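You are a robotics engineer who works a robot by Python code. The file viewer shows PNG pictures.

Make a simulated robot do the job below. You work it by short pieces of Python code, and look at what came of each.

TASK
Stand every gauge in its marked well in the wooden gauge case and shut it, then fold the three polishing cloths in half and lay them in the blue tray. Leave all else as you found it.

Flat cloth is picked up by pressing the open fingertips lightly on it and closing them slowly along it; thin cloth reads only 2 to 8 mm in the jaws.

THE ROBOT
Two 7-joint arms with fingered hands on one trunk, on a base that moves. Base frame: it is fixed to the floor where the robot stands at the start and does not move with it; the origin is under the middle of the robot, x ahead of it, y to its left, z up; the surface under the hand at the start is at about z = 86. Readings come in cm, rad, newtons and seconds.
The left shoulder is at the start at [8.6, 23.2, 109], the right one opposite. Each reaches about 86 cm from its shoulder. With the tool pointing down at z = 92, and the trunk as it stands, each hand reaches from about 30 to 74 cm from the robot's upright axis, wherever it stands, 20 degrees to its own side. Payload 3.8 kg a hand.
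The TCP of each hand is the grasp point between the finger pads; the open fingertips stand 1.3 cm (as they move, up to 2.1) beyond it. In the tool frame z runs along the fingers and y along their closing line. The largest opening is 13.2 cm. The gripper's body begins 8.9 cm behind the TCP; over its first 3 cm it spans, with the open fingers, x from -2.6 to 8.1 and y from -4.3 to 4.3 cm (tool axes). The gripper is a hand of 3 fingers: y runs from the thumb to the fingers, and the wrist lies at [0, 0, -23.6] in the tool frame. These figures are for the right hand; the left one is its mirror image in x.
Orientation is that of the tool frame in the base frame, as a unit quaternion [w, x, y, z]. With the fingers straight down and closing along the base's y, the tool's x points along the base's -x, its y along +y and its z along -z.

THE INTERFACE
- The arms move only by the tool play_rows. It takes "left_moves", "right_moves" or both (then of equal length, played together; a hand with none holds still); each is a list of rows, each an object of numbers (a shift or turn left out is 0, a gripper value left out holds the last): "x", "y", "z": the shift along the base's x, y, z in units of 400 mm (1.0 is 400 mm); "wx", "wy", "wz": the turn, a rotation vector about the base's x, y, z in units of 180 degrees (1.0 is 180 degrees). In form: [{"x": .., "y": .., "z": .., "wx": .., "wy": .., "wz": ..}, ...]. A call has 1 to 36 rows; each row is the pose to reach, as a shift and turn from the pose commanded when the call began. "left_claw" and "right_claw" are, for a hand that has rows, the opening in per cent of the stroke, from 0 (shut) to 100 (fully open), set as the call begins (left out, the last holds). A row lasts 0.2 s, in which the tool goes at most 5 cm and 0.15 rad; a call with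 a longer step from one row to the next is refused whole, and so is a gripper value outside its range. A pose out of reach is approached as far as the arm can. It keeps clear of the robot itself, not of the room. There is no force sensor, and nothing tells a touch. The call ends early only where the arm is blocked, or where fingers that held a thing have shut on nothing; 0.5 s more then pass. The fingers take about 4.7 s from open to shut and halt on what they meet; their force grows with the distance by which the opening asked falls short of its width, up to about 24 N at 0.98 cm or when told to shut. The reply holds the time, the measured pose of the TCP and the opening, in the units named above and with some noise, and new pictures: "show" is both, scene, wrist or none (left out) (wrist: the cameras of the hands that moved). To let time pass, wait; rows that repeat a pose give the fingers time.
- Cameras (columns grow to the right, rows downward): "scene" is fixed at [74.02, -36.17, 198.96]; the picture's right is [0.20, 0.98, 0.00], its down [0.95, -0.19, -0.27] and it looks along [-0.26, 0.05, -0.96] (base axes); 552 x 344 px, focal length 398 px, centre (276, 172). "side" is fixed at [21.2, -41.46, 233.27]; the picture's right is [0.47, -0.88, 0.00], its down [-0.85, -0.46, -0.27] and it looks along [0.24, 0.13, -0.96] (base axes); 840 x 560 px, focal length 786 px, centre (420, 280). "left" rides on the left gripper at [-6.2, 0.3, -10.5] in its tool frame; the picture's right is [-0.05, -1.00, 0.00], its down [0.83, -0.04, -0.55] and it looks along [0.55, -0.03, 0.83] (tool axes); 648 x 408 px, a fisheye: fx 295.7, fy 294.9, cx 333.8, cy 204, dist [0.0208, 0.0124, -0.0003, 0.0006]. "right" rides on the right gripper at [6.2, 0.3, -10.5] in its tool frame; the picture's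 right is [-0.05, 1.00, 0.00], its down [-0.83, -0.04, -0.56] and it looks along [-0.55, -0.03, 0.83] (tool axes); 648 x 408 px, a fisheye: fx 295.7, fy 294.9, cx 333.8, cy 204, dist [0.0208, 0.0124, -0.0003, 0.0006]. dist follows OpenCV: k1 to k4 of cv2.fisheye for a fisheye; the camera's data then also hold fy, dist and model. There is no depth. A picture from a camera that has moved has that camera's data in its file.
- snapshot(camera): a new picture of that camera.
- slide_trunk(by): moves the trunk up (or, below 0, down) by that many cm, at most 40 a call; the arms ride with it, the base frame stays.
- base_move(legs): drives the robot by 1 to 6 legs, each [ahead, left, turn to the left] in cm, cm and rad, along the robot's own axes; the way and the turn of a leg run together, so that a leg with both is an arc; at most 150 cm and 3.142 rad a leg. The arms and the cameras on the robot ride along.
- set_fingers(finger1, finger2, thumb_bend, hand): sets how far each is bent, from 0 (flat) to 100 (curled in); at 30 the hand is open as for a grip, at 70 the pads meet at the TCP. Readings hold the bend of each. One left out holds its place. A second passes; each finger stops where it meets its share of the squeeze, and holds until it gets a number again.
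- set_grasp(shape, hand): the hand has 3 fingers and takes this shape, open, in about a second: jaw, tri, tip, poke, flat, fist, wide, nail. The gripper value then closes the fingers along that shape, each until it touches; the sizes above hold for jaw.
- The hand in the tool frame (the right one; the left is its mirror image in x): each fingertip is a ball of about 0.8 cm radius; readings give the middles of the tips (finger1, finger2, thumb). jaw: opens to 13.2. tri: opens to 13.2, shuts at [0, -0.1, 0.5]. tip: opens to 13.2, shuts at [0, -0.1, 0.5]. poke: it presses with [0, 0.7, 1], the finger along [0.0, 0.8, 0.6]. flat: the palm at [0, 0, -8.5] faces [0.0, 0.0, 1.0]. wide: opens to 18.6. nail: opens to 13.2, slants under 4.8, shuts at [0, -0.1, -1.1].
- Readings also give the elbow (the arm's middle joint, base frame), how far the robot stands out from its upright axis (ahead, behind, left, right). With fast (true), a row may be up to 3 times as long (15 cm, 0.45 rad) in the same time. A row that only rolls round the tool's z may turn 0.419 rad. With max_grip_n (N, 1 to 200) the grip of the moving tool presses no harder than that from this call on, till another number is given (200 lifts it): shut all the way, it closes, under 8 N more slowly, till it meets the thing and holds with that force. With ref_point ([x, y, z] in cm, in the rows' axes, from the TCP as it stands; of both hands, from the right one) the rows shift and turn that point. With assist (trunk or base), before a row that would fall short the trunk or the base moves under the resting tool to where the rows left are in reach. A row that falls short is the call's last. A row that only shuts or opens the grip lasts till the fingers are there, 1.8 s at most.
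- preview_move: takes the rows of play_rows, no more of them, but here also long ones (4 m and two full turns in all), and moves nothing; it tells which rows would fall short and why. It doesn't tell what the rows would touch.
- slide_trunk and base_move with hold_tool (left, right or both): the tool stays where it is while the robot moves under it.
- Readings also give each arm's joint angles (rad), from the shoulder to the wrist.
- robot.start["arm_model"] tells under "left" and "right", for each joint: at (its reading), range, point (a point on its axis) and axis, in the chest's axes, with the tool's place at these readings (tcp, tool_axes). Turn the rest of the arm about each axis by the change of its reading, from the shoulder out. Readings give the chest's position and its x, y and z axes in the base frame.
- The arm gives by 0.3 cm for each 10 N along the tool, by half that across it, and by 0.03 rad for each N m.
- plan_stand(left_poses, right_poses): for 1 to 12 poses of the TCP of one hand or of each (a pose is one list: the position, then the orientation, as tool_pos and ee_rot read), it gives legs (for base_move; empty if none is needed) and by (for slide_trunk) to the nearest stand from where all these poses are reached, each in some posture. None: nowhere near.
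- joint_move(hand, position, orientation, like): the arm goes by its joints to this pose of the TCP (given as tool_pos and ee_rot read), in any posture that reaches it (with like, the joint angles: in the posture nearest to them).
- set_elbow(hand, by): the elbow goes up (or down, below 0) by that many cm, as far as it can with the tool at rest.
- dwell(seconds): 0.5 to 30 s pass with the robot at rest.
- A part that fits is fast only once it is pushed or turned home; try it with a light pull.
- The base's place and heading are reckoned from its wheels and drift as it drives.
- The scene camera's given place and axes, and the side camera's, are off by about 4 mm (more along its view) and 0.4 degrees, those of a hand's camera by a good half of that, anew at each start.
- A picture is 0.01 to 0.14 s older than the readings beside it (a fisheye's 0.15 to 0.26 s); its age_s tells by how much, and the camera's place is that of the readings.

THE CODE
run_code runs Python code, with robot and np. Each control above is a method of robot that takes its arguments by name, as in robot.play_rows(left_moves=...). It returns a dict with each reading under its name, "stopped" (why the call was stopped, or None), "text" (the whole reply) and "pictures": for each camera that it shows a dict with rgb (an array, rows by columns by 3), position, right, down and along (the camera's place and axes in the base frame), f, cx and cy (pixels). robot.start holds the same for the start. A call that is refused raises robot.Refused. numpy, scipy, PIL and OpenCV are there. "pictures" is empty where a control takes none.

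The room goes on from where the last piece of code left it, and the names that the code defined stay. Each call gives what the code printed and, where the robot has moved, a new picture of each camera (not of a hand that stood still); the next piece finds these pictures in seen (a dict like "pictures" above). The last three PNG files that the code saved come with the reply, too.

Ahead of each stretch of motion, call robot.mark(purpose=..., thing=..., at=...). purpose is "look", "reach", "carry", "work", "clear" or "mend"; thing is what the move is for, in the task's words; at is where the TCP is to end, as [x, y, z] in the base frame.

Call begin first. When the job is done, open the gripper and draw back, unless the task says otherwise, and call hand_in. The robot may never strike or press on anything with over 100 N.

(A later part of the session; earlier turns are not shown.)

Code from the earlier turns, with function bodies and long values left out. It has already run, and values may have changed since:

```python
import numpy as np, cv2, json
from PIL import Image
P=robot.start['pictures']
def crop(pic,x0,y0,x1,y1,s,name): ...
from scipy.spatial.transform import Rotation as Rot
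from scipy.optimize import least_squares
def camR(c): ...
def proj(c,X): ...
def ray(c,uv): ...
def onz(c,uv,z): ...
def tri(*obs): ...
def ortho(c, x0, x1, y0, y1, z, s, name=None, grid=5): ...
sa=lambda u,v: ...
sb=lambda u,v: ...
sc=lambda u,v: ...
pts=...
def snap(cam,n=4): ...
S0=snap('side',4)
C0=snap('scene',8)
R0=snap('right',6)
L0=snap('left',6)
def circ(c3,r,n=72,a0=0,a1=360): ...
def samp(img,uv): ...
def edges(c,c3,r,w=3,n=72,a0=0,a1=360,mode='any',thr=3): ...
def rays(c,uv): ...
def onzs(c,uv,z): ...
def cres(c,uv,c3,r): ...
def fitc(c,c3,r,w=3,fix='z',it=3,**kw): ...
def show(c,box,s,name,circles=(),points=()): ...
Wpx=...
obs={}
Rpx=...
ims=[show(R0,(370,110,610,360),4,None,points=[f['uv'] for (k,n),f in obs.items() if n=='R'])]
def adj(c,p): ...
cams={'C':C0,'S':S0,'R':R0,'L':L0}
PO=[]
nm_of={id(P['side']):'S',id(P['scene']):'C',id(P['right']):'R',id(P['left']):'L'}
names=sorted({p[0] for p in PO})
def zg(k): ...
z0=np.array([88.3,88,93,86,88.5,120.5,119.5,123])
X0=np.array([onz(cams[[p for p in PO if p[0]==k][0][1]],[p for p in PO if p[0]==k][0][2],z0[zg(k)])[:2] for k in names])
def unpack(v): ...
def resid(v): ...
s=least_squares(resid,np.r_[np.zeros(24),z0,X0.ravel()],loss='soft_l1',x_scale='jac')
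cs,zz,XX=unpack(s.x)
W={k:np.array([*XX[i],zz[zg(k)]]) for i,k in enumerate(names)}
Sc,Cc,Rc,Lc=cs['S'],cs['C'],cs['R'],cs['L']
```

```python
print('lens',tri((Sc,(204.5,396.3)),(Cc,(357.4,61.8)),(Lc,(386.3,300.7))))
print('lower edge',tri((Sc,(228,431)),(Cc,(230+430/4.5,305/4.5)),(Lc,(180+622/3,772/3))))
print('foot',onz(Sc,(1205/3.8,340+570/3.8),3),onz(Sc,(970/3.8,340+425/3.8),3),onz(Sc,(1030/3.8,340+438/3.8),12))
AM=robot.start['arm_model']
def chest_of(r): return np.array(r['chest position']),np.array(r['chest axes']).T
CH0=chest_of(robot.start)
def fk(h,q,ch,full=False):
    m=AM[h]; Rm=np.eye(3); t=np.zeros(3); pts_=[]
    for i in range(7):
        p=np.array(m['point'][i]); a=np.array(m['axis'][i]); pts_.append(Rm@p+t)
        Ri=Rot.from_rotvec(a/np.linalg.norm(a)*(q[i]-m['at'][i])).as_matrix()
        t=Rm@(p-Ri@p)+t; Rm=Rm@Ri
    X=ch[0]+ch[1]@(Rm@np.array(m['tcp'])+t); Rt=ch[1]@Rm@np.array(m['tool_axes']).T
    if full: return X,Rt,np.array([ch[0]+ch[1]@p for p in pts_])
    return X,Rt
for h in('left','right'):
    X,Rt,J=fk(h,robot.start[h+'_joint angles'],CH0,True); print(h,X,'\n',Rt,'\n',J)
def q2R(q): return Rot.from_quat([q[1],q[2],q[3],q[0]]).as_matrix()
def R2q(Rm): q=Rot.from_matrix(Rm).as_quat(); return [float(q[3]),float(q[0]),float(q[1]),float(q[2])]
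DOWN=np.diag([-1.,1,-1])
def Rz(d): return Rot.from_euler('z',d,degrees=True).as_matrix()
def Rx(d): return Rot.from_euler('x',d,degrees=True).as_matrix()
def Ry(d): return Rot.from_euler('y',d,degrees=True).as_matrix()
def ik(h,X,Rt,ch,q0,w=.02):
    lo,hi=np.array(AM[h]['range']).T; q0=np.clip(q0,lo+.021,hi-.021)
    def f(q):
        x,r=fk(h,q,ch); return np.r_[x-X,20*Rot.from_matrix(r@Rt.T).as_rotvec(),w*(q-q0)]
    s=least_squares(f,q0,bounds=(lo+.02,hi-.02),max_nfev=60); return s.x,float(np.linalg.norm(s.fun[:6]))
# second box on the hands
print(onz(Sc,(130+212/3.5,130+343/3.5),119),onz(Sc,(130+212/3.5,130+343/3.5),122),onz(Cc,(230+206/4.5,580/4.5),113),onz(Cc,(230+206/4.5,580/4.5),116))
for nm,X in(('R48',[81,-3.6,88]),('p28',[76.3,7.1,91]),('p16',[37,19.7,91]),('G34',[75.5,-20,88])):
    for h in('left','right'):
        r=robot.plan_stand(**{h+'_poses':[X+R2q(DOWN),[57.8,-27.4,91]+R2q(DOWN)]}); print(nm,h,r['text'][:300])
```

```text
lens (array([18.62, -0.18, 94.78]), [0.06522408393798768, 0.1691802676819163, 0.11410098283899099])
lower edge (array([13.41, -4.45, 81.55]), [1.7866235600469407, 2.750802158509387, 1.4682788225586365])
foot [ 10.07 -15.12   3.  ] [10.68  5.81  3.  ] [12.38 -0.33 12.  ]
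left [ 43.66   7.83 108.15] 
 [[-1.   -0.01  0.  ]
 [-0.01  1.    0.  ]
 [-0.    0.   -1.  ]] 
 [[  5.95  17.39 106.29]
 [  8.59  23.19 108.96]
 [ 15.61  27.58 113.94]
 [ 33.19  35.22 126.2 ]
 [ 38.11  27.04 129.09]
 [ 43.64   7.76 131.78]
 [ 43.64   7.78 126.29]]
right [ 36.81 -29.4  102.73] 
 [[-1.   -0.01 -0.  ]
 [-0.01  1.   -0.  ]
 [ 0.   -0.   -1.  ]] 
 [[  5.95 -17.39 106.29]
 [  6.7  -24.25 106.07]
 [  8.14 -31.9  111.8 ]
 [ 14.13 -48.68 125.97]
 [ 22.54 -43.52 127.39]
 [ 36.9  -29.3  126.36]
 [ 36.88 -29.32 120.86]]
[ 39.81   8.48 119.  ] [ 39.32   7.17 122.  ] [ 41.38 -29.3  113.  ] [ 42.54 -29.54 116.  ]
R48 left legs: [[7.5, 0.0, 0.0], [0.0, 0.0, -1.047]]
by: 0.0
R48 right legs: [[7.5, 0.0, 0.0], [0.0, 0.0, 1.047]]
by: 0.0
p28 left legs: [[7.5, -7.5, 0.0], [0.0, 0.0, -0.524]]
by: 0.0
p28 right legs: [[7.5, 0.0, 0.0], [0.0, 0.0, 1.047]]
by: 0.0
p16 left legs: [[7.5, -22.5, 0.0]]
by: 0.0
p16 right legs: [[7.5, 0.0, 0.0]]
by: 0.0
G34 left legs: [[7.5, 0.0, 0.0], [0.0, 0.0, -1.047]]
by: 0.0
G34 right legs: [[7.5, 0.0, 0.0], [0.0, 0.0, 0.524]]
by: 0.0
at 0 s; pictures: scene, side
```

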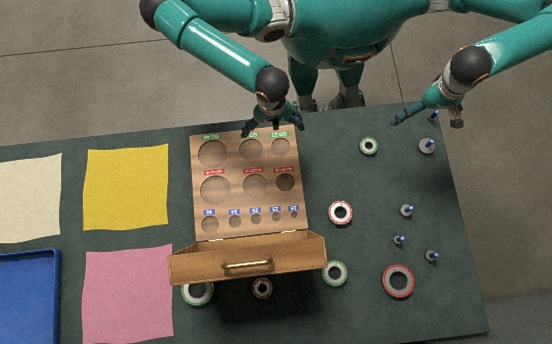

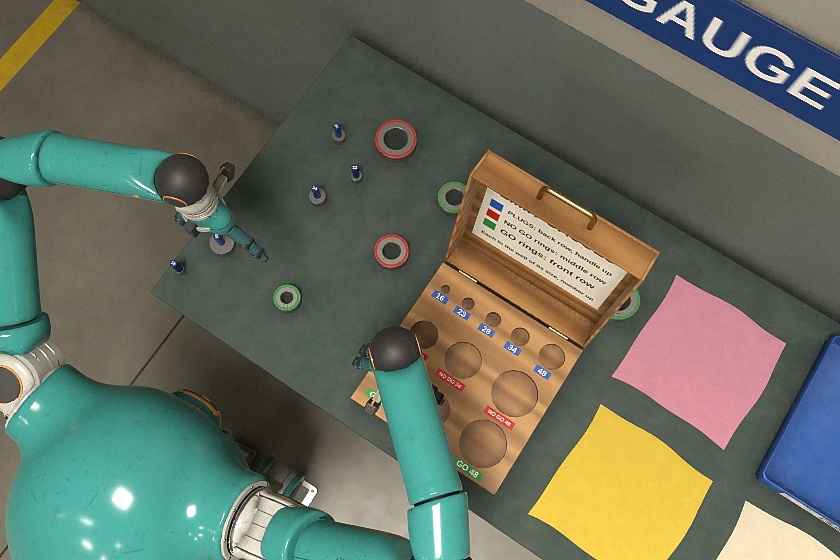

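```python
def pose_of(r,h): return np.array(r[h+'_tool_pos'],float),q2R(r[h+'_ee_rot'])
def on_tool_x(c,uv,X,Rt,x):
    o=Rt.T@(c['position']-X); d=Rt.T@ray(c,uv); return o+d*(x-o[0])/d[0]
XL,RL=pose_of(robot.start,'left'); XR,RR=pose_of(robot.start,'right')
for uv in((995,590),(1030,738),(940,560)): print('L thumb',on_tool_x(L0,(180+uv[0]/3,uv[1]/3),XL,RL,-1.1 if uv[0]>950 else 0))
for uv in((293,606),(263,775)): print('R thumb',on_tool_x(R0,(80+uv[0]/3.5,20+uv[1]/3.5),XR,RR,1.1))
for uv in((588,285),(688,503)): print('R f1',on_tool_x(R0,(400+uv[0]/5,100+uv[1]/5),XR,RR,2.3))
print('mesh thing',onz(L0,(600,370),0),onz(L0,(560,368),0),onz(L0,(560,368),45))
ANG=np.degrees(np.arctan2(*(W['case BL']-W['case FL']+W['case BR']-W['case FR'])[[1,0]])); print(ANG)
RC=Rz(ANG); OC=np.array([*W['case FL'][:2],0])
toC=lambda X:(np.asarray(X,float)-OC)@RC
frC=lambda U:np.asarray(U,float)@RC.T+OC
for k in names: print(k,toC(W[k]))
```

```text
L thumb [-1.1  -7.   -1.66]
L thumb [-1.1  -5.8  -4.63]
L thumb [ 0.   -7.92  1.09]
R thumb [ 1.1  -6.61 -1.55]
R thumb [ 1.1  -5.37 -4.5 ]
R f1 [ 2.3   6.52 -2.25]
R f1 [ 2.3   5.58 -4.93]
mesh thing [-352.85 -489.54    0.  ] [-281.21 -324.82    0.  ] [-155.59 -198.48   45.  ]
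-4.834897766918513
G23 [ 6.39 -4.74 88.22]
G34 [  6.39 -13.51  88.22]
G48 [  6.4  -24.79  88.22]
R23 [17.25 -4.74 88.22]
R34 [ 17.25 -13.51  88.22]
R48 [ 17.25 -24.78  88.22]
b23 [37.07 24.54 87.26]
b28 [42.38 32.62 87.26]
b34 [29.2  28.5  87.26]
b48 [10.91 38.4  87.26]
case BL [31.04 -0.02 88.22]
case BR [ 31.14 -31.1   88.22]
case FL [ 0.    0.   88.22]
case FR [ -0.03 -31.11  88.22]
handle L [ 40.55 -11.2  121.65]
handle R [ 40.49 -20.04 121.65]
lid rim L [ 36.98  -0.1  119.17]
lid rim R [ 37.   -31.12 119.17]
lid top L [ 42.71  -0.16 118.05]
lid top R [ 42.69 -31.21 118.05]
p16 [26.89 -3.34 88.22]
p16top [ 2.11 41.82 91.22]
p23 [26.88 -8.47 88.22]
p23top [37.1  24.53 91.22]
p28 [ 26.89 -14.1   88.22]
p28top [42.36 32.61 91.22]
p34 [ 26.88 -20.04  88.22]
p34top [29.27 28.51 91.22]
p48 [ 26.88 -27.    88.22]
p48top [10.91 38.4  91.22]
rG23 [ 8.91 21.16 87.58]
rG34 [43.9   5.5  87.58]
rG48 [ 43.68 -31.81  87.58]
rR23 [ 45.55 -14.42  87.58]
rR34 [27.73  9.74 87.58]
rR48 [47.96 22.32 87.58]
table BL [63.64 44.2  85.33]
table FL [-4.5  44.92 85.33]
yel [ 24.97 -39.42  85.33]
at 0 s; pictures: none, as the robot has not moved
```

```python
LA=np.radians(10.4); LID_O=np.array([31.3,0,88.3]); L_up=np.array([np.sin(LA),0,np.cos(LA)]); L_bk=np.array([np.cos(LA),0,-np.sin(LA)])
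def lid_d(Xb):
    U=toC(Xb)-LID_O; p=np.stack([U@L_up-15.7,U[...,1]+15.6,U@L_bk-2.9],-1); q=abs(p)-[15.7,15.6,2.9]
    return np.linalg.norm(np.maximum(q,0),axis=-1)+np.minimum(q.max(-1),0)
def seg(a,b,r,n=6): return [[*(np.array(a,float)+(np.array(b,float)-a)*t),r] for t in np.linspace(0,1,n)]
def hand_sph(h,w):
    t=w/2+.8; S=[]
    kn=3.7+(t-.8)/6.6*1.8; dj=2.5+(t-.8)/6.6*4.1
    for x,s in((1.2,1),(-1.2,1),(0,-1)):
        S+=seg((x,s*t,.9),(x,s*dj,-1.3),.9,3)+seg((x,s*dj,-1.3),(x,s*kn,-4.2),1.1,3)+seg((x,s*kn,-4.2),(x,s*2.7,-9.5),1.3,4)
    S+=seg((0,-1.9,-11.5),(0,1.9,-11.5),2.9,3)+seg((0,0,-14),(0,0,-23.6),3.7,5)
    S+=[[6.8,.3,-11.3,2.0]]+seg((6.5,0,-12.5),(3,0,-16),1.3,3)+seg((-4.6,0,-10.5),(-4.6,0,-13.5),1.2,3)
    S=np.array(S); 
    if h=='left': S[:,0]*=-1
    return S
def chest_at(bx,by,hd,ch=CH0):
    return Rz(hd)@ch[0]+[bx,by,0],Rz(hd)@ch[1]
def clear(h,q,ch,w):
    X,Rt,J=fk(h,q,ch,True); S=hand_sph(h,w); Pp=S[:,:3]@Rt.T+X
    A=np.array(seg(J[3],J[5],3.8,12)+seg(J[1],J[3],4.8,8))
    return float((lid_d(Pp)-S[:,3]).min()),float((lid_d(A[:,:3])-A[:,3]).min()),float(min((Pp[12*0:,2]-S[:,3])[30:].min(),(A[:,2]-A[:,3]).min())-85.35),J
def toolR(yaw,tilt,h):
    # yaw about z of the default DOWN pose; tilt>0 leans the wrist toward the side opposite the camera; <0 toward the camera side
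    s=1 if h=='right' else -1
    return Rz(yaw)@Ry(s*tilt)@DOWN
def iks(h,X,Rt,ch,n=12,seed=0):
    rng=np.random.default_rng(seed); lo,hi=np.array(AM[h]['range']).T; out=[]
    for i in range(n):
        q,e=ik(h,X,Rt,ch,rng.uniform(lo,hi),w=.005)
        if e<.1: out.append(q)
    return out
qL=np.array(robot.start['left_joint angles']); qR=np.array(robot.start['right_joint angles'])
# left hand, camera on top: wrist leans to +v. default left has the camera at +x; yaw -90 puts it at -y
for vb,hd in((0,-50),(5,-60),(10,-55),(-5,-45),(15,-60)):
    b=frC([-25,vb,0]); ch=chest_at(b[0],b[1],hd+ANG)
    for tilt,phi in((40,0),(40,10),(45,5),(50,0),(50,8),(55,5)):
        Rt=toolR(ANG-90-phi,tilt,'left'); X=W['rR23']+[0,0,0]
        q,e=ik('left',X,Rt,ch,np.array([2.4,1,-1.4,1.,-1,1.2,0]))
        c=clear('left',q,ch,7)
        print(vb,hd,tilt,phi,'e%.2f'%e,np.round(c[:3],1),'elb',toC(c[3][3]),'wr',toC(c[3][5]),q)
```

```text
0 -50 40 0 e0.00 [1.4 0.5 6.1] elb [ 26.97  22.28 114.99] wr [ 45.55   0.77 105.68] [ 1.83  1.86 -1.69  1.6  -0.7   0.72 -2.54]
0 -50 40 10 e0.00 [2.4 1.9 6.1] elb [ 27.87  20.83 114.03] wr [ 48.19   0.54 105.68] [ 1.71  1.8  -1.55  1.46 -0.6   0.88 -2.78]
0 -50 45 5 e0.00 [2.2 2.5 5.2] elb [ 27.17  22.13 114.51] wr [ 47.01   2.23 104.29] [ 1.73  1.85 -1.64  1.53 -0.47  0.75 -2.83]
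0 -50 50 0 e0.00 [2.  2.8 4.3] elb [ 26.49  23.28 114.88] wr [ 45.55   3.69 102.77] [ 1.79  1.89 -1.76  1.61 -0.31  0.61 -2.92]
0 -50 50 8 e0.00 [2.5 4.2 4.3] elb [ 27.33  22.64 112.67] wr [ 48.07   3.51 102.77] [ 1.19  1.82 -1.09  1.47 -0.34  0.8  -2.98]
0 -50 55 5 e0.00 [2.3 4.9 3.3] elb [ 26.73  24.54 110.44] wr [ 47.24   4.87 101.13] [ 0.56  1.77 -0.43  1.49 -0.33  0.75 -2.98]
5 -60 40 0 e0.00 [1.4 0.6 6.1] elb [ 27.99  23.04 115.16] wr [ 45.55   0.77 105.68] [ 2.16  2.03 -2.05  1.64 -0.76  0.69 -2.48]
5 -60 40 10 e0.00 [2.4 2.  6.1] elb [ 28.8   21.13 115.39] wr [ 48.19   0.54 105.68] [ 2.04  1.96 -1.97  1.51 -0.56  0.83 -2.79]
5 -60 45 5 e0.00 [2.2 2.6 5.2] elb [ 28.13  22.91 114.79] wr [ 47.01   2.23 104.29] [ 2.25  2.02 -2.19  1.57 -0.52  0.71 -2.79]
5 -60 50 0 e0.00 [2.  2.9 4.3] elb [ 27.4   24.55 114.15] wr [ 45.55   3.69 102.77] [ 2.29  2.08 -2.26  1.64 -0.45  0.59 -2.82]
5 -60 50 8 e0.01 [2.5 4.3 4.3] elb [ 28.21  23.11 113.55] wr [ 48.06   3.51 102.78] [ 2.59  2.04 -2.55  1.5  -0.39  0.76 -2.98]
5 -60 55 5 e0.46 [2.1 4.6 3.6] elb [ 27.43  24.94 112.24] wr [ 46.79   4.79 101.6 ] [ 2.61  2.12 -2.55  1.56 -0.38  0.68 -2.98]
10 -55 40 0 e0.00 [1.4 0.8 6.1] elb [ 29.92  24.97 113.69] wr [ 45.56   0.77 105.68] [ 1.71  1.76 -1.51  1.53 -0.84  0.69 -2.33]
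10 -55 40 10 e0.00 [2.4 2.6 6.1] elb [ 30.49  23.71 112.34] wr [ 48.19   0.54 105.68] [ 1.6   1.7  -1.37  1.39 -0.72  0.86 -2.59]
10 -55 45 5 e0.00 [2.2 2.9 5.2] elb [ 29.99  25.28 112.84] wr [ 47.01   2.23 104.29] [ 1.57  1.75 -1.4   1.48 -0.62  0.7  -2.61]
10 -55 50 0 e0.00 [2.  2.9 4.3] elb [ 29.49  26.63 113.25] wr [ 45.55   3.69 102.77] [ 1.53  1.8  -1.42  1.57 -0.5   0.53 -2.66]
10 -55 50 8 e0.00 [2.5 4.6 4.3] elb [ 30.07  25.57 111.89] wr [ 48.07   3.51 102.77] [ 1.42  1.74 -1.29  1.44 -0.44  0.72 -2.83]
10 -55 55 5 e0.00 [2.3 5.2 3.3] elb [ 29.75  26.59 111.92] wr [ 47.24   4.87 101.13] [ 1.33  1.77 -1.25  1.49 -0.25  0.61 -2.96]
-5 -45 40 0 e0.00 [1.4 0.3 6.1] elb [ 25.38  20.96 114.61] wr [ 45.55   0.77 105.68] [ 1.77  1.83 -1.61  1.58 -0.68  0.77 -2.61]
-5 -45 40 10 e0.00 [2.4 1.5 6.1] elb [ 26.42  19.52 113.42] wr [ 48.19   0.54 105.68] [ 1.66  1.76 -1.47  1.44 -0.6   0.94 -2.82]
-5 -45 45 5 e0.00 [2.2 2.3 5.2] elb [ 25.64  20.79 113.94] wr [ 47.01   2.23 104.29] [ 1.66  1.81 -1.55  1.51 -0.47  0.81 -2.87]
-5 -45 50 0 e0.00 [2.  2.6 4.3] elb [ 24.89  21.9  114.4 ] wr [ 45.55   3.69 102.77] [ 1.69  1.85 -1.64  1.58 -0.31  0.68 -2.96]
-5 -45 50 8 e0.00 [2.5 4.  4.3] elb [ 25.78  21.45 111.44] wr [ 48.07   3.51 102.77] [ 1.14  1.77 -1.    1.44 -0.4   0.88 -2.98]
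-5 -45 55 5 e0.00 [2.3 4.7 3.3] elb [ 25.05  23.18 109.29] wr [ 47.24   4.87 101.13] [ 0.69  1.73 -0.51  1.45 -0.39  0.83 -2.98]
15 -60 40 0 e0.00 [1.4 0.9 6.1] elb [ 30.9   25.52 113.86] wr [ 45.56   0.77 105.68] [ 1.72  1.77 -1.54  1.5  -0.85  0.67 -2.28]
15 -60 40 10 e0.00 [2.4 2.8 6.1] elb [ 31.36  24.28 112.58] wr [ 48.19   0.54 105.68] [ 1.61  1.72 -1.4   1.36 -0.71  0.83 -2.56]
15 -60 45 5 e0.00 [2.2 3.  5.2] elb [ 30.97  25.87 113.12] wr [ 47.01   2.23 104.29] [ 1.58  1.77 -1.44  1.46 -0.61  0.67 -2.58]
15 -60 50 0 e0.00 [2.  2.9 4.3] elb [ 30.57  27.21 113.55] wr [ 45.55   3.69 102.77] [ 1.55  1.82 -1.46  1.55 -0.49  0.49 -2.63]
15 -60 50 8 e0.00 [2.5 4.7 4.3] elb [ 31.05  26.17 112.31] wr [ 48.07   3.51 102.77] [ 1.44  1.77 -1.34  1.42 -0.41  0.68 -2.81]
15 -60 55 5 e0.00 [2.3 5.2 3.3] elb [ 30.8   27.16 112.4 ] wr [ 47.24   4.87 101.13] [ 1.36  1.79 -1.31  1.47 -0.21  0.57 -2.96]
at 0 s; pictures: none, as the robot has not moved
```

```python
for vb,hd in((10,-55),(15,-60),(20,-60),(25,-62)):
    b=frC([-25,vb,0]); ch=chest_at(b[0],b[1],hd+ANG)
    for tilt,phi in((25,45),(25,60),(30,30),(30,45),(33,25),(33,35),(36,20),(36,30)):
        Rt=toolR(ANG-90-phi,tilt,'left'); X=W['rR23']+[0,0,0]
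        q,e=ik('left',X,Rt,ch,np.array([2.2,1.5,-1.6,1.2,-1,1.0,-2]))
        c=clear('left',q,ch,7)
        print(vb,hd,tilt,phi,'e%.2f'%e,np.round(c[:3],1),'elb',toC(c[3][3]),'wr',toC(c[3][5]),q)
def rows_to(X0,R0_,poses):
    out=[]
    for X,Rt in poses:
        d=(np.array(X)-X0)/40; w=Rot.from_matrix(Rt@R0_.T).as_rotvec()/np.pi
        out.append(dict(x=float(d[0]),y=float(d[1]),z=float(d[2]),wx=float(w[0]),wy=float(w[1]),wz=float(w[2])))
    return out
for nm,X in(('G23',[42,-1.5,88]),('p48',[45.4,15.5,91]),('p16',[37,19.7,91]),('R34',[59.8,-14.5,88])):
    for yaw in (0,40):
        r=robot.preview_move(right_moves=rows_to(XR,RR,[(np.array(X)+[0,0,6],toolR(yaw,0,'right')),(X,toolR(yaw,0,'right'))])); print(nm,yaw,r['text'][:400])
```

```text
10 -55 25 45 e0.01 [ 3.2 -0.9  8.6] elb [ 31.24  12.69 102.97] wr [ 52.6   -7.35 109.  ] [ 1.4   1.21 -0.42  0.89 -1.55  1.77 -2.98]
10 -55 25 60 e3.86 [ 0.1 -1.9  9.4] elb [ 31.31  13.87 102.56] wr [ 49.8   -8.46 109.88] [ 1.35  1.23 -0.4   1.06 -1.57  1.79 -2.98]
10 -55 30 30 e0.00 [3.4 1.1 7.8] elb [ 31.43  17.73 111.59] wr [ 51.46  -4.18 108.04] [ 1.76  1.52 -1.45  1.1  -0.82  1.25 -2.86]
10 -55 30 45 e0.53 [3.6 0.1 7.9] elb [ 31.08  13.04 101.61] wr [ 53.26  -5.91 108.19] [ 1.34  1.18 -0.28  0.89 -1.57  1.79 -2.98]
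10 -55 33 25 e0.00 [3.2 1.8 7.3] elb [ 31.24  19.18 112.21] wr [ 51.    -2.75 107.4 ] [ 1.78  1.57 -1.51  1.16 -0.74  1.14 -2.82]
10 -55 33 35 e0.00 [3.7 1.8 7.3] elb [ 31.61  16.92 110.06] wr [ 52.94  -3.87 107.4 ] [ 1.68  1.48 -1.32  1.   -0.8   1.34 -2.98]
10 -55 36 20 e0.00 [3.  2.4 6.8] elb [ 30.98  20.6  112.88] wr [ 50.31  -1.36 106.7 ] [ 1.81  1.62 -1.59  1.24 -0.67  1.03 -2.78]
10 -55 36 30 e0.00 [3.5 2.8 6.8] elb [ 31.49  18.53 110.64] wr [ 52.5   -2.39 106.7 ] [ 1.67  1.53 -1.37  1.07 -0.71  1.24 -2.94]
15 -60 25 45 e0.01 [ 3.2 -0.7  8.6] elb [ 31.41  13.08 103.74] wr [ 52.61  -7.35 109.  ] [ 1.42  1.23 -0.45  0.82 -1.54  1.74 -2.98]
15 -60 25 60 e3.78 [ 0.1 -1.5  9.4] elb [ 31.59  14.53 103.04] wr [ 49.81  -8.19 109.82] [ 1.35  1.25 -0.4   1.   -1.57  1.76 -2.98]
15 -60 30 30 e0.00 [3.4 1.5 7.8] elb [ 32.05  18.46 110.26] wr [ 51.46  -4.18 108.04] [ 1.63  1.52 -1.26  1.04 -0.89  1.28 -2.8 ]
15 -60 30 45 e0.50 [3.6 0.3 7.9] elb [ 31.32  13.54 102.29] wr [ 53.29  -5.88 108.17] [ 1.35  1.2  -0.29  0.82 -1.57  1.76 -2.98]
15 -60 33 25 e0.00 [3.2 2.  7.3] elb [ 31.81  19.65 112.32] wr [ 51.    -2.75 107.4 ] [ 1.78  1.58 -1.54  1.12 -0.72  1.13 -2.8 ]
15 -60 33 35 e0.00 [3.7 2.  7.3] elb [ 32.03  17.34 110.04] wr [ 52.94  -3.87 107.4 ] [ 1.67  1.49 -1.32  0.94 -0.79  1.33 -2.97]
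15 -60 36 20 e0.00 [3.  2.6 6.8] elb [ 31.66  21.18 112.89] wr [ 50.31  -1.36 106.7 ] [ 1.8   1.63 -1.6   1.2  -0.66  1.01 -2.75]
15 -60 36 30 e0.00 [3.5 3.2 6.8] elb [ 32.17  19.45 108.74] wr [ 52.5   -2.39 106.7 ] [ 1.49  1.52 -1.09  1.02 -0.84  1.27 -2.86]
20 -60 25 45 e0.79 [ 2.6 -1.1  8.7] elb [ 30.32  13.66 104.95] wr [ 51.6   -6.93 109.12] [ 1.58  1.14 -0.59  0.67 -1.56  1.68 -2.98]
20 -60 25 60 e4.37 [-0.4 -1.9  9.4] elb [ 30.91  15.75 104.24] wr [ 48.98  -7.42 109.82] [ 1.5   1.18 -0.57  0.88 -1.56  1.68 -2.98]
20 -60 30 30 e0.00 [3.4 1.2 7.8] elb [ 31.45  17.92 110.28] wr [ 51.46  -4.18 108.04] [ 1.79  1.37 -1.44  0.85 -0.84  1.28 -2.83]
20 -60 30 45 e1.22 [3.  0.3 8. ] elb [ 30.49  14.48 103.8 ] wr [ 52.34  -5.44 108.29] [ 1.51  1.13 -0.46  0.68 -1.56  1.69 -2.98]
20 -60 33 25 e0.00 [3.2 2.  7.3] elb [ 31.68  19.77 111.09] wr [ 51.    -2.75 107.4 ] [ 1.81  1.43 -1.52  0.95 -0.75  1.16 -2.77]
20 -60 33 35 e0.00 [3.7 1.7 7.3] elb [ 31.27  16.68 108.89] wr [ 52.94  -3.87 107.4 ] [ 1.74  1.31 -1.33  0.72 -0.83  1.38 -2.97]
20 -60 36 20 e0.00 [3.  2.8 6.8] elb [ 31.84  21.69 111.39] wr [ 50.31  -1.36 106.7 ] [ 1.79  1.49 -1.53  1.05 -0.71  1.05 -2.7 ]
20 -60 36 30 e0.00 [3.5 3.  6.8] elb [ 31.69  18.92 109.39] wr [ 52.5   -2.39 106.7 ] [ 1.72  1.38 -1.38  0.84 -0.74  1.26 -2.9 ]
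25 -62 25 45 e1.66 [ 1.8 -1.5  8.8] elb [ 29.18  14.51 105.96] wr [ 50.47  -6.25 109.18] [ 1.66  1.09 -0.68  0.55 -1.56  1.62 -2.98]
25 -62 25 60 e5.03 [-1.  -1.7  9.4] elb [ 30.14  16.88 105.09] wr [ 48.1   -6.57 109.79] [ 1.58  1.15 -0.66  0.78 -1.56  1.62 -2.98]
25 -62 30 30 e0.00 [3.4 0.6 7.8] elb [ 30.12  16.72 109.3 ] wr [ 51.46  -4.18 108.04] [ 1.82  1.23 -1.44  0.61 -0.84  1.34 -2.87]
25 -62 30 45 e2.03 [ 2.3 -0.1  8.1] elb [ 29.54  15.45 104.89] wr [ 51.28  -4.78 108.36] [ 1.6   1.09 -0.55  0.57 -1.56  1.62 -2.98]
25 -62 33 25 e0.00 [3.2 1.9 7.3] elb [ 30.93  19.28 109.93] wr [ 51.    -2.75 107.4 ] [ 1.81  1.31 -1.49  0.76 -0.77  1.21 -2.78]
25 -62 33 35 e0.07 [3.6 0.6 7.3] elb [ 28.94  14.05 105.57] wr [ 52.84  -3.82 107.4 ] [ 1.65  1.06 -0.55  0.41 -1.54  1.6  -2.98]
25 -62 36 20 e0.00 [3.  2.7 6.8] elb [ 31.48  21.59 110.3 ] wr [ 50.31  -1.36 106.7 ] [ 1.79  1.38 -1.49  0.9  -0.74  1.09 -2.69]
25 -62 36 30 e0.00 [3.5 2.4 6.8] elb [ 30.54  17.82 108.66] wr [ 52.5   -2.39 106.7 ] [ 1.78  1.25 -1.43  0.62 -0.73  1.31 -2.93]
G23 0 right hand would fall short: row 1, 2 (row 1: joint 2 at its end (1 is at the shoulder); short by 12.5 cm and 0.0 rad; the last pose is in reach with the trunk moved by -5.0 cm; with assist the robot looks for a place from which the rows are in reach)
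right fingertips at the last pose, as now bent (base frame): [[40.8, 5.9, 87.5], [43.2, 5.9, 87.5], [42.0, -9.0, 87.6]]
G23 40 right hand would fall short: row 1, 2 (row 1: joint 2 at its end (1 is at the shoulder); short by 12.5 cm and 0.297 rad; the last pose is in reach with the trunk moved by -5.0 cm; with assist the robot looks for a place from which the rows are in reach)
right fingertips at the last pose, as now bent (base frame): [[36.3, 3.4, 87.5], [38.2, 4.9, 87.5], [46.8, -7.3, 87.6]]
p48 0 right hand would fall short: row 1, 2 (row 1: joint 2 at its end (1 is at the shoulder); short by 29.6 cm and 0.0 rad; the last pose is in reach with the trunk moved by 10.0 cm; with assist the robot looks for a place from which the rows are in reach)
right fingertips at the last pose, as now bent (base frame): [[44.2, 22.9, 90.5], [46.6, 22.9, 90.5], [45.4, 8.0, 90.6]]
p48 40 right hand would fall short: row 1, 2 (row 1: joint 2 at its end (1 is at the shoulder); short by 29.6 cm and 0.454 rad; the last pose is in reach with the trunk moved by 10.0 cm; with assist the robot looks for a place from which the rows are in reach)
right fingertips at the last pose, as now bent (base frame): [[39.7, 20.4, 90.5], [41.6, 21.9, 90.5], [50.2, 9.7, 90.6]]
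p16 0 right hand would fall short: row 1, 2 (row 1: joint 2 at its end (1 is at the shoulder); short by 32.1 cm and 0.0 rad; the last pose is in reach with the trunk moved by -5.0 cm; with assist the robot looks for a place from which the rows are in reach)
right fingertips at the last pose, as now bent (base frame): [[35.8, 27.1, 90.5], [38.2, 27.1, 90.5], [37.0, 12.2, 90.6]]
p16 40 right hand would fall short: row 1, 2 (row 1: joint 2 at its end (1 is at the shoulder); short by 32.1 cm and 0.454 rad; the last pose is in reach with the trunk moved by -5.0 cm; with assist the robot looks for a place from which the rows are in reach)
right fingertips at the last pose, as now bent (base frame): [[31.3, 24.6, 90.5], [33.2, 26.1, 90.5], [41.8, 13.9, 90.6]]
R34 0 right hand would fall short: row 1, 2 (row 1: joint 2 at its end (1 is at the shoulder); short by 11.4 cm and 0.0 rad; another posture of the arm reaches the last pose; with assist the robot looks for a place from which the rows are in reach)
right fingertips at the last pose, as now bent (base frame): [[58.6, -7.1, 87.5], [61.0, -7.1, 87.5], [59.8, -22.0, 87.6]]
R34 40 right hand would fall short: row 1, 2 (row 1: joint 2 at its end (1 is at the shoulder); short by 11.4 cm and 0.279 rad; another posture of the arm reaches the last pose; with assist the robot looks for a place from which the rows are in reach)
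right fingertips at the last pose, as now bent (base frame): [[54.1, -9.6, 87.5], [56.0, -8.1, 87.5], [64.6, -20.3, 87.6]]
at 0 s; pictures: scene, side
```

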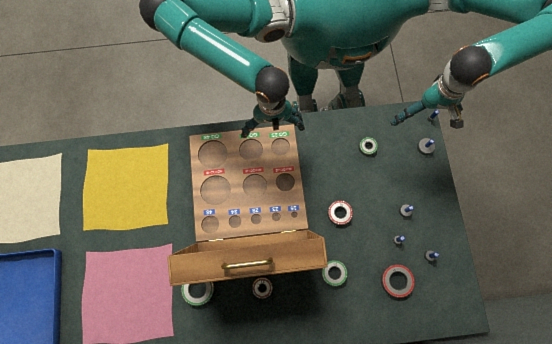

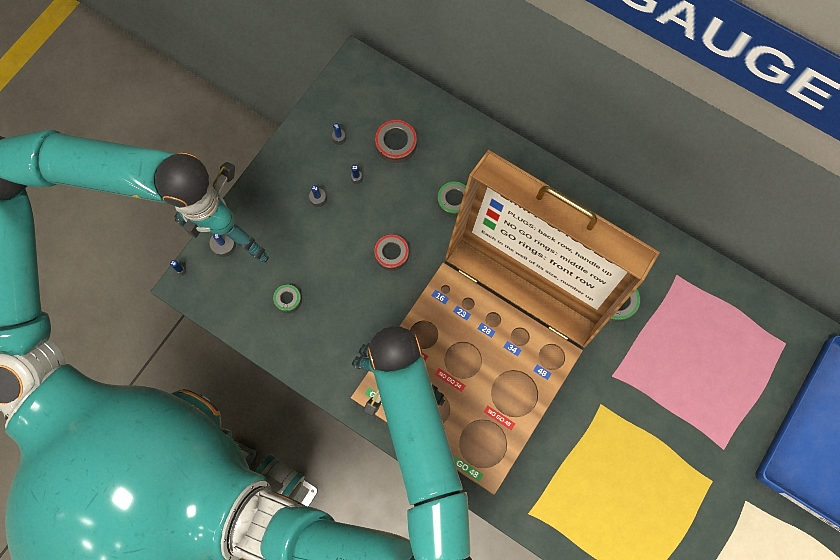

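```python
from scipy.spatial.transform import Slerp
def test_stand(h,bx,by,hd,poses,start=None):
    # poses in world; expressed for the present stand (0,0,0)
    X0,R0_=start if start else pose_of(robot.start,h)
    Rb=Rz(hd); pp=[(Rb.T@(np.array(X)-[bx,by,0]),Rb.T@Rt) for X,Rt in poses]
    return robot.preview_move(**{h+'_moves':rows_to(X0,R0_,pp)})['text']
up=lambda X,z:np.array([X[0],X[1],z],float)
for bx,by,hd in((5,-26,-15),(5,-28,-20)):
    ch=chest_at(bx,by,hd); q=qL.copy(); print('---',bx,by,hd,toC([bx,by,0]))
    seq=[('rG23','G23',88.2,-45,-45),('rR34','R34',88.2,-45,-45),('p16top','p16',91,-45,-80),('p23top','p23',91,-60,-80),('p28top','p28',91,-60,-80),('p34top','p34',91,-60,-80),('p48top','p48',91,-45,-90)]
    for a,b,z,y1,y2 in seq:
        pp=[(up(W[a],98),toolR(y1,0,'left')),(up(W[a],z),toolR(y1,0,'left')),(up(W[a],98),toolR(y1,0,'left')),(up(W[b],98),toolR(y2,0,'left')),(up(W[b],z+1.7),toolR(y2,0,'left'))]
        for X,Rt in (pp[1],pp[4]):
            q,e=ik('left',X,Rt,ch,q); c=clear('left',q,ch,3); print(a,'e%.2f'%e,np.round(c[:2],1),q,c[3][3])
        print('   ',test_stand('left',bx,by,hd,pp).split('\n')[0][:250])
```

```text
--- 5 -26 -15 [-25.87  -6.39   0.  ]
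rG23 e1.13 [22.7 29. ] [ 2.95  2.14 -2.41  2.49 -1.44  1.58 -1.2 ] [ 28.99  24.87 111.5 ]
rG23 e0.00 [19.5 24.8] [ 2.73  0.96 -1.97  2.39 -1.16  0.97 -0.4 ] [ 44.24  -2.68 129.37]
    left hand would fall short: row 4, 5 (row 4: joint 2 at its end (1 is at the shoulder); short by 3.7 cm and 0.0 rad; another posture of the arm reaches the last pose; with assist the robot looks for a place from which the rows are in reach)
rR34 e0.00 [3.6 8.7] [ 2.52  1.33 -2.13  1.88 -1.19  1.17 -1.26] [ 44.68   9.1  122.41]
rR34 e0.00 [ 8.8 14.6] [ 2.61  0.74 -1.95  1.85 -1.03  1.08 -0.73] [ 46.33  -9.72 126.32]
    every row is in reach
p16top e3.62 [41.2 44.7] [ 1.89  2.55 -1.57  2.19 -1.28  1.56 -2.06] [ 13.32  24.53 117.72]
p16top e0.00 [0.4 5.6] [ 2.2   1.06 -1.48  1.73 -1.29  1.51 -1.57] [ 49.84   1.39 117.27]
    left hand would fall short: row 1, 2, 3, 4 (row 1: joint 2, 6 at its end (1 is at the shoulder); short by 5.9 cm and 0.07 rad; another posture of the arm reaches the last pose; with assist the robot looks for a place from which the rows are in reach)
p23top e0.00 [17.2 20.7] [ 2.05  1.48 -1.56  1.39 -1.31  1.52 -2.02] [ 44.22  14.   115.44]
p23top e0.00 [0.4 5.6] [ 2.24  0.91 -1.51  1.62 -1.28  1.5  -1.53] [ 50.49  -3.45 117.61]
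    every row is in reach
p28top e0.00 [26.  28.8] [ 2.01  1.36 -1.58  0.89 -1.29  1.56 -2.39] [ 46.64  11.07 114.08]
p28top e0.00 [0.4 5.6] [ 2.28  0.75 -1.53  1.46 -1.25  1.49 -1.52] [ 50.35  -8.99 117.78]
    every row is in reach
p34top e0.00 [21.1 25.5] [ 2.13  1.76 -1.66  1.72 -1.31  1.48 -1.97] [ 37.54  19.85 116.66]
p34top e0.00 [0.4 5.6] [ 2.32  0.56 -1.57  1.25 -1.21  1.49 -1.55] [ 49.07 -15.1  117.82]
    every row is in reach
p48top e0.00 [36.4 41.9] [ 2.14  2.43 -1.67  2.18 -1.36  1.56 -1.9 ] [ 17.4   25.97 114.41]
p48top e0.00 [0.5 5.6] [ 2.32  0.3  -1.53  0.89 -1.23  1.55 -1.81] [ 46.1  -22.71 115.86]
    every row is in reach
--- 5 -28 -20 [-25.71  -8.38   0.  ]
rG23 e1.66 [22.7 28.9] [ 2.95  2.48 -2.27  2.49 -1.48  1.87 -1.32] [ 26.88  22.07 103.39]
rG23 e0.32 [19.3 24.9] [ 2.95  1.02 -2.25  2.49 -1.1   0.83 -0.46] [ 42.63  -5.11 132.82]
    left hand would fall short: row 2, 3 (row 2: joint 2, 4 at its end (1 is at the shoulder); short by 6.2 cm and 0.0 rad; another posture of the arm reaches the last pose; with assist the robot looks for a place from which the rows are in reach)
rR34 e0.00 [3.6 8.7] [ 2.77  1.45 -2.48  1.96 -1.17  1.1  -1.31] [ 43.98   7.62 124.39]
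rR34 e0.00 [ 8.8 14.6] [ 2.77  0.83 -2.2   2.   -0.94  0.92 -0.77] [ 45.4  -11.9  130.08]
    every row is in reach
p16top e6.55 [40.5 42. ] [ 1.61  2.55 -1.57  2.   -1.16  1.47 -2.25] [ 18.35  20.03 121.73]
p16top e0.00 [0.4 5.6] [ 2.14  1.26 -1.43  1.87 -1.31  1.53 -1.54] [ 50.66   1.62 116.65]
    left hand would fall short: row 1, 2, 3, 4 (row 1: joint 2, 6 at its end (1 is at the shoulder); short by 13.1 cm and 0.105 rad; another posture of the arm reaches the last pose; with assist the robot looks for a place from which the rows are in reac
p23top e0.00 [17.2 20.7] [ 1.98  1.67 -1.52  1.46 -1.32  1.52 -2.05] [ 43.74  13.11 115.46]
p23top e0.00 [0.4 5.6] [ 2.19  1.11 -1.48  1.77 -1.29  1.51 -1.49] [ 51.82  -3.16 117.24]
    every row is in reach
p28top e0.00 [26.  28.8] [ 1.96  1.54 -1.56  0.97 -1.29  1.55 -2.42] [ 46.54  10.27 114.32]
p28top e0.00 [0.4 5.6] [ 2.24  0.94 -1.52  1.64 -1.27  1.49 -1.46] [ 52.23  -8.63 117.77]
    every row is in reach
p34top e0.00 [21.1 25.5] [ 2.1   1.94 -1.66  1.76 -1.32  1.49 -2.03] [ 36.59  18.26 116.38]
p34top e0.00 [0.4 5.6] [ 2.3   0.76 -1.58  1.46 -1.23  1.47 -1.47] [ 51.53 -14.63 118.44]
    every row is in reach
p48top e0.87 [35.8 41.1] [ 1.87  2.55 -1.57  2.11 -1.28  1.46 -2.05] [ 17.7   21.53 117.98]
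p48top e0.00 [0.5 5.6] [ 2.26  0.53 -1.48  1.18 -1.29  1.55 -1.67] [ 50.09 -21.63 116.07]
    left hand would fall short: row 2, 3 (row 2: joint 2 at its end (1 is at the shoulder); short by 6.4 cm and 0.0 rad; another posture of the arm reaches the last pose; with assist the robot looks for a place from which the rows are in reach)
at 0 s; pictures: scene, side
```

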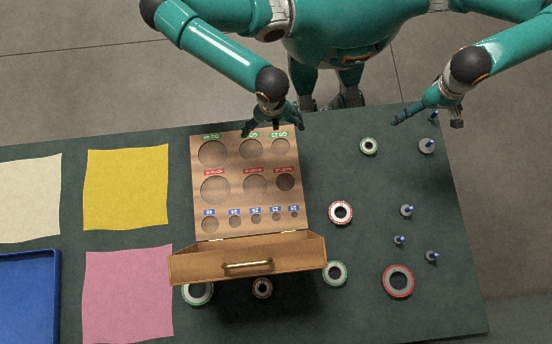

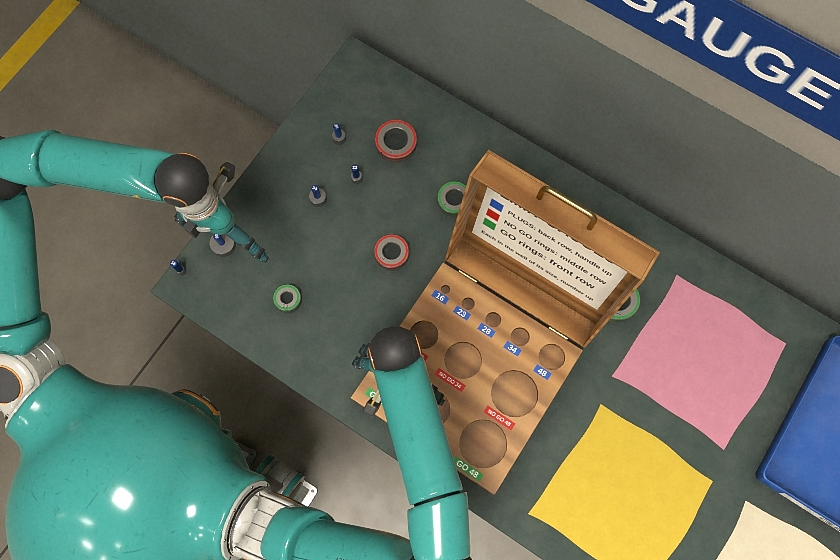

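```python
print(AM['right']['axis'][2],AM['left']['axis'][2])
for q in iks('right',up(W['rG23'],97),toolR(0,0,'right'),CH0,n=16):
    print(q,fk('right',q,CH0,True)[2][3])
def plan_at(h,bx,by,hd,poses):
    Rb=Rz(hd); pp=[list(map(float,Rb.T@(np.array(X)-[bx,by,0])))+R2q(Rb.T@Rt) for X,Rt in poses]
    return robot.plan_stand(**{h+'_poses':pp})['text'].replace('\n',' ')
for bx,by,hd in((0,0,0),(5,5,0),(6,3,5)):
    ch=chest_at(bx,by,hd); q=np.array([2.3,1.0,1.4,1.7,1.0,1.6,0]); print('---',bx,by,hd,toC([bx,by,0]))
    for a,b,z in [('rG23','G23',88.2),('rR34','R34',88.2),('p48top','p48',91),('p16top','p16',91),('p34top','p34',91),('p23top','p23',91)]:
        pp=[(up(W[a],z),toolR(20,0,'right')),(up(W[a],z+7),toolR(20,0,'right')),(up(W[b],z+1.7),toolR(0,0,'right')),(up(W[b],z+7),toolR(0,0,'right'))]
        for X,Rt in (pp[0],pp[2]):
            q,e=ik('right',X,Rt,ch,q); c=clear('right',q,ch,3); print(a,'e%.2f'%e,np.round(c[:2],1),q,c[3][3])
        print('    ',plan_at('right',bx,by,hd,pp))
```

```text
[-0.1367, -0.7913, 0.596] [-0.4143, -0.4555, -0.788]
[ 2.91  0.75 -2.14  1.87 -0.73  1.06  2.75] [ 29.89 -25.7  133.33]
[ 2.59  0.86 -1.72  1.87 -1.02  1.32  2.98] [ 34.85 -29.88 126.67]
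[ 1.93  0.66 -0.85  1.86  1.68 -1.99  0.06] [ 40.8  -28.7  108.31]
[ 2.69  0.84 -1.85  1.87 -0.95  1.23  2.92] [ 33.47 -28.93 128.87]
[ 1.96  0.69 -0.89  1.86  1.7  -1.95  0.06] [ 40.69 -29.15 109.35]
--- 0 0 0 [-33.05  19.1    0.  ]
rG23 e8.79 [17.5 17.4] [ 2.79 -0.38  2.55  1.61  1.26  1.61  0.75] [ 26.03   2.03 119.38]
rG23 e0.00 [21.  25.2] [ 2.8  -0.29  2.31  2.35  1.3   1.26  0.26] [ 27.32  -0.2  122.03]
     legs: [] by: -10.0
rR34 e0.00 [5.2 8.7] [ 2.55 -0.22  2.32  1.36  1.25  1.38  0.72] [ 32.62  -2.86 116.54]
rR34 e0.00 [10.3 14.6] [2.54 0.03 2.14 1.88 1.26 1.32 0.31] [ 35.91  -9.93 120.17]
     legs: [[7.5, 0.0, 0.0]] by: 0.0
p48top e5.56 [40.2 39.5] [ 2.5  -0.38  2.55  0.28  1.05  1.8   1.89] [ 30.12   0.73 112.56]
p48top e0.00 [1.3 5.6] [2.43 0.56 2.2  1.15 0.99 1.37 0.54] [ 38.55 -26.98 120.7 ]
     legs: [[7.5, 0.0, 0.0], [0.0, 0.0, 0.262]] by: 10.0
p16top e8.07 [45.7 38.7] [ 2.45 -0.38  2.55  0.05  1.18  1.92  2.1 ] [ 30.66   0.43 111.19]
p16top e0.00 [1.3 5.6] [2.6  0.01 2.29 1.47 1.12 1.36 0.8 ] [ 34.91  -8.86 121.2 ]
     legs: [[7.5, 0.0, 0.0], [0.0, 0.0, 0.262]] by: 0.0
p34top e0.00 [23.5 25.3] [ 2.46 -0.2   2.36  0.59  1.16  1.54  1.4 ] [ 34.11  -3.95 114.23]
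p34top e0.00 [1.3 5.6] [2.48 0.37 2.18 1.32 1.07 1.37 0.56] [ 38.54 -20.55 120.99]
     legs: [[7.5, 0.0, 0.0], [0.0, 0.0, 0.524]] by: 0.0
p23top e2.37 [18.7 17.8] [2.26 0.04 2.11 0.19 1.33 1.55 1.48] [ 39.04 -12.14 111.51]
p23top e0.00 [1.3 5.6] [2.47 0.05 2.09 1.46 1.25 1.47 0.66] [ 37.   -10.75 118.28]
     legs: [[7.5, 0.0, 0.0], [0.0, 0.0, 0.524]] by: 0.0
--- 5 5 0 [-28.49  24.5    0.  ]
rG23 e8.88 [17.4 17.3] [ 2.9  -0.38  2.55  2.06  1.31  1.54  0.35] [ 29.06   7.36 121.58]
rG23 e0.00 [21.  25.3] [ 2.77 -0.13  2.21  2.48  1.28  1.18 -0.02] [ 35.03   0.8  124.11]
     legs: [] by: 0.0
rR34 e0.00 [5.2 8.7] [ 2.61 -0.25  2.33  1.65  1.28  1.34  0.48] [ 36.31   3.05 117.93]
rR34 e0.00 [10.3 14.6] [2.56 0.16 2.12 1.99 1.22 1.24 0.11] [ 41.58  -8.7  122.16]
     legs: [] by: 0.0
p48top e10.31 [41.2 39. ] [ 2.52 -0.38  2.55  0.36  1.06  1.93  1.82] [ 34.99   5.79 112.86]
p48top e0.00 [1.3 5.6] [2.43 0.64 2.12 1.24 1.03 1.36 0.36] [ 43.05 -24.35 120.95]
     legs: [[7.5, 0.0, 0.0]] by: 0.0
p16top e12.96 [47.8 37.7] [ 2.42 -0.38  2.55  0.05  1.19  1.99  2.11] [ 35.91   5.26 110.47]
p16top e0.00 [1.3 5.6] [2.59 0.01 2.18 1.68 1.18 1.37 0.56] [ 39.99  -3.9  121.08]
     legs: [] by: 0.0
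p34top e0.00 [23.5 25.5] [ 2.66 -0.38  2.4   1.2   1.25  1.46  1.05] [ 33.16   6.36 116.84]
p34top e0.00 [1.3 5.6] [2.37 0.38 1.98 1.44 1.23 1.47 0.31] [ 44.58 -16.68 118.36]
     legs: [[7.5, 0.0, 0.0], [0.0, 0.0, 0.262]] by: 0.0
p23top e0.00 [19.5 20.5] [ 2.42 -0.13  2.22  0.77  1.25  1.55  1.14] [ 40.47  -0.94 114.44]
p23top e0.00 [1.3 5.6] [2.53 0.11 2.11 1.64 1.19 1.39 0.46] [ 41.81  -7.37 120.57]
     legs: [[7.5, 0.0, 0.0], [0.0, 0.0, 0.262]] by: 0.0
--- 6 3 5 [-27.32  22.59   0.  ]
rG23 e8.79 [17.5 17.4] [ 2.92 -0.38  2.55  2.17  1.33  1.52  0.34] [ 29.22   7.47 122.11]
rG23 e1.62 [19.4 22.9] [2.95 0.09 2.33 2.49 1.1  0.94 0.13] [ 34.89  -4.05 131.  ]
     legs: [] by: 0.0
rR34 e0.00 [5.2 8.7] [ 2.76 -0.1   2.55  1.77  1.12  1.13  0.52] [ 37.05   1.18 123.38]
rR34 e0.00 [10.3 14.6] [2.72 0.31 2.21 2.11 1.1  1.03 0.12] [ 41.65 -11.03 127.69]
     legs: [] by: 0.0
p48top e10.81 [39.6 39.3] [ 2.61 -0.38  2.55  0.66  1.12  1.89  1.68] [ 34.67   6.77 115.11]
p48top e0.00 [1.3 5.6] [2.4  0.62 1.99 1.42 1.13 1.39 0.22] [ 46.69 -22.81 120.42]
     legs: [[7.5, 0.0, 0.0]] by: 0.0
p16top e13.08 [49.2 37.1] [ 2.42 -0.38  2.55  0.05  1.17  1.99  2.19] [ 36.82   5.92 110.31]
p16top e0.00 [1.3 5.6] [2.62 0.03 2.17 1.82 1.17 1.33 0.51] [ 41.27  -3.26 122.34]
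     legs: [] by: 0.0
p34top e0.00 [23.5 25.5] [ 2.7  -0.38  2.42  1.34  1.24  1.43  1.03] [ 33.29   6.95 117.72]
p34top e0.00 [1.3 5.6] [2.42 0.41 1.98 1.6  1.19 1.4  0.24] [ 46.77 -16.03 120.24]
     legs: [[7.5, 0.0, 0.0]] by: 0.0
p23top e0.00 [19.5 20.7] [ 2.48 -0.17  2.25  1.    1.24  1.5   1.07] [ 40.54   1.36 115.69]
p23top e0.00 [1.3 5.6] [2.57 0.14 2.11 1.79 1.17 1.34 0.41] [ 43.36  -6.76 122.08]
     legs: [[7.5, 0.0, 0.0], [0.0, 0.0, 0.262]] by: 0.0
at 0 s; pictures: scene, side
```

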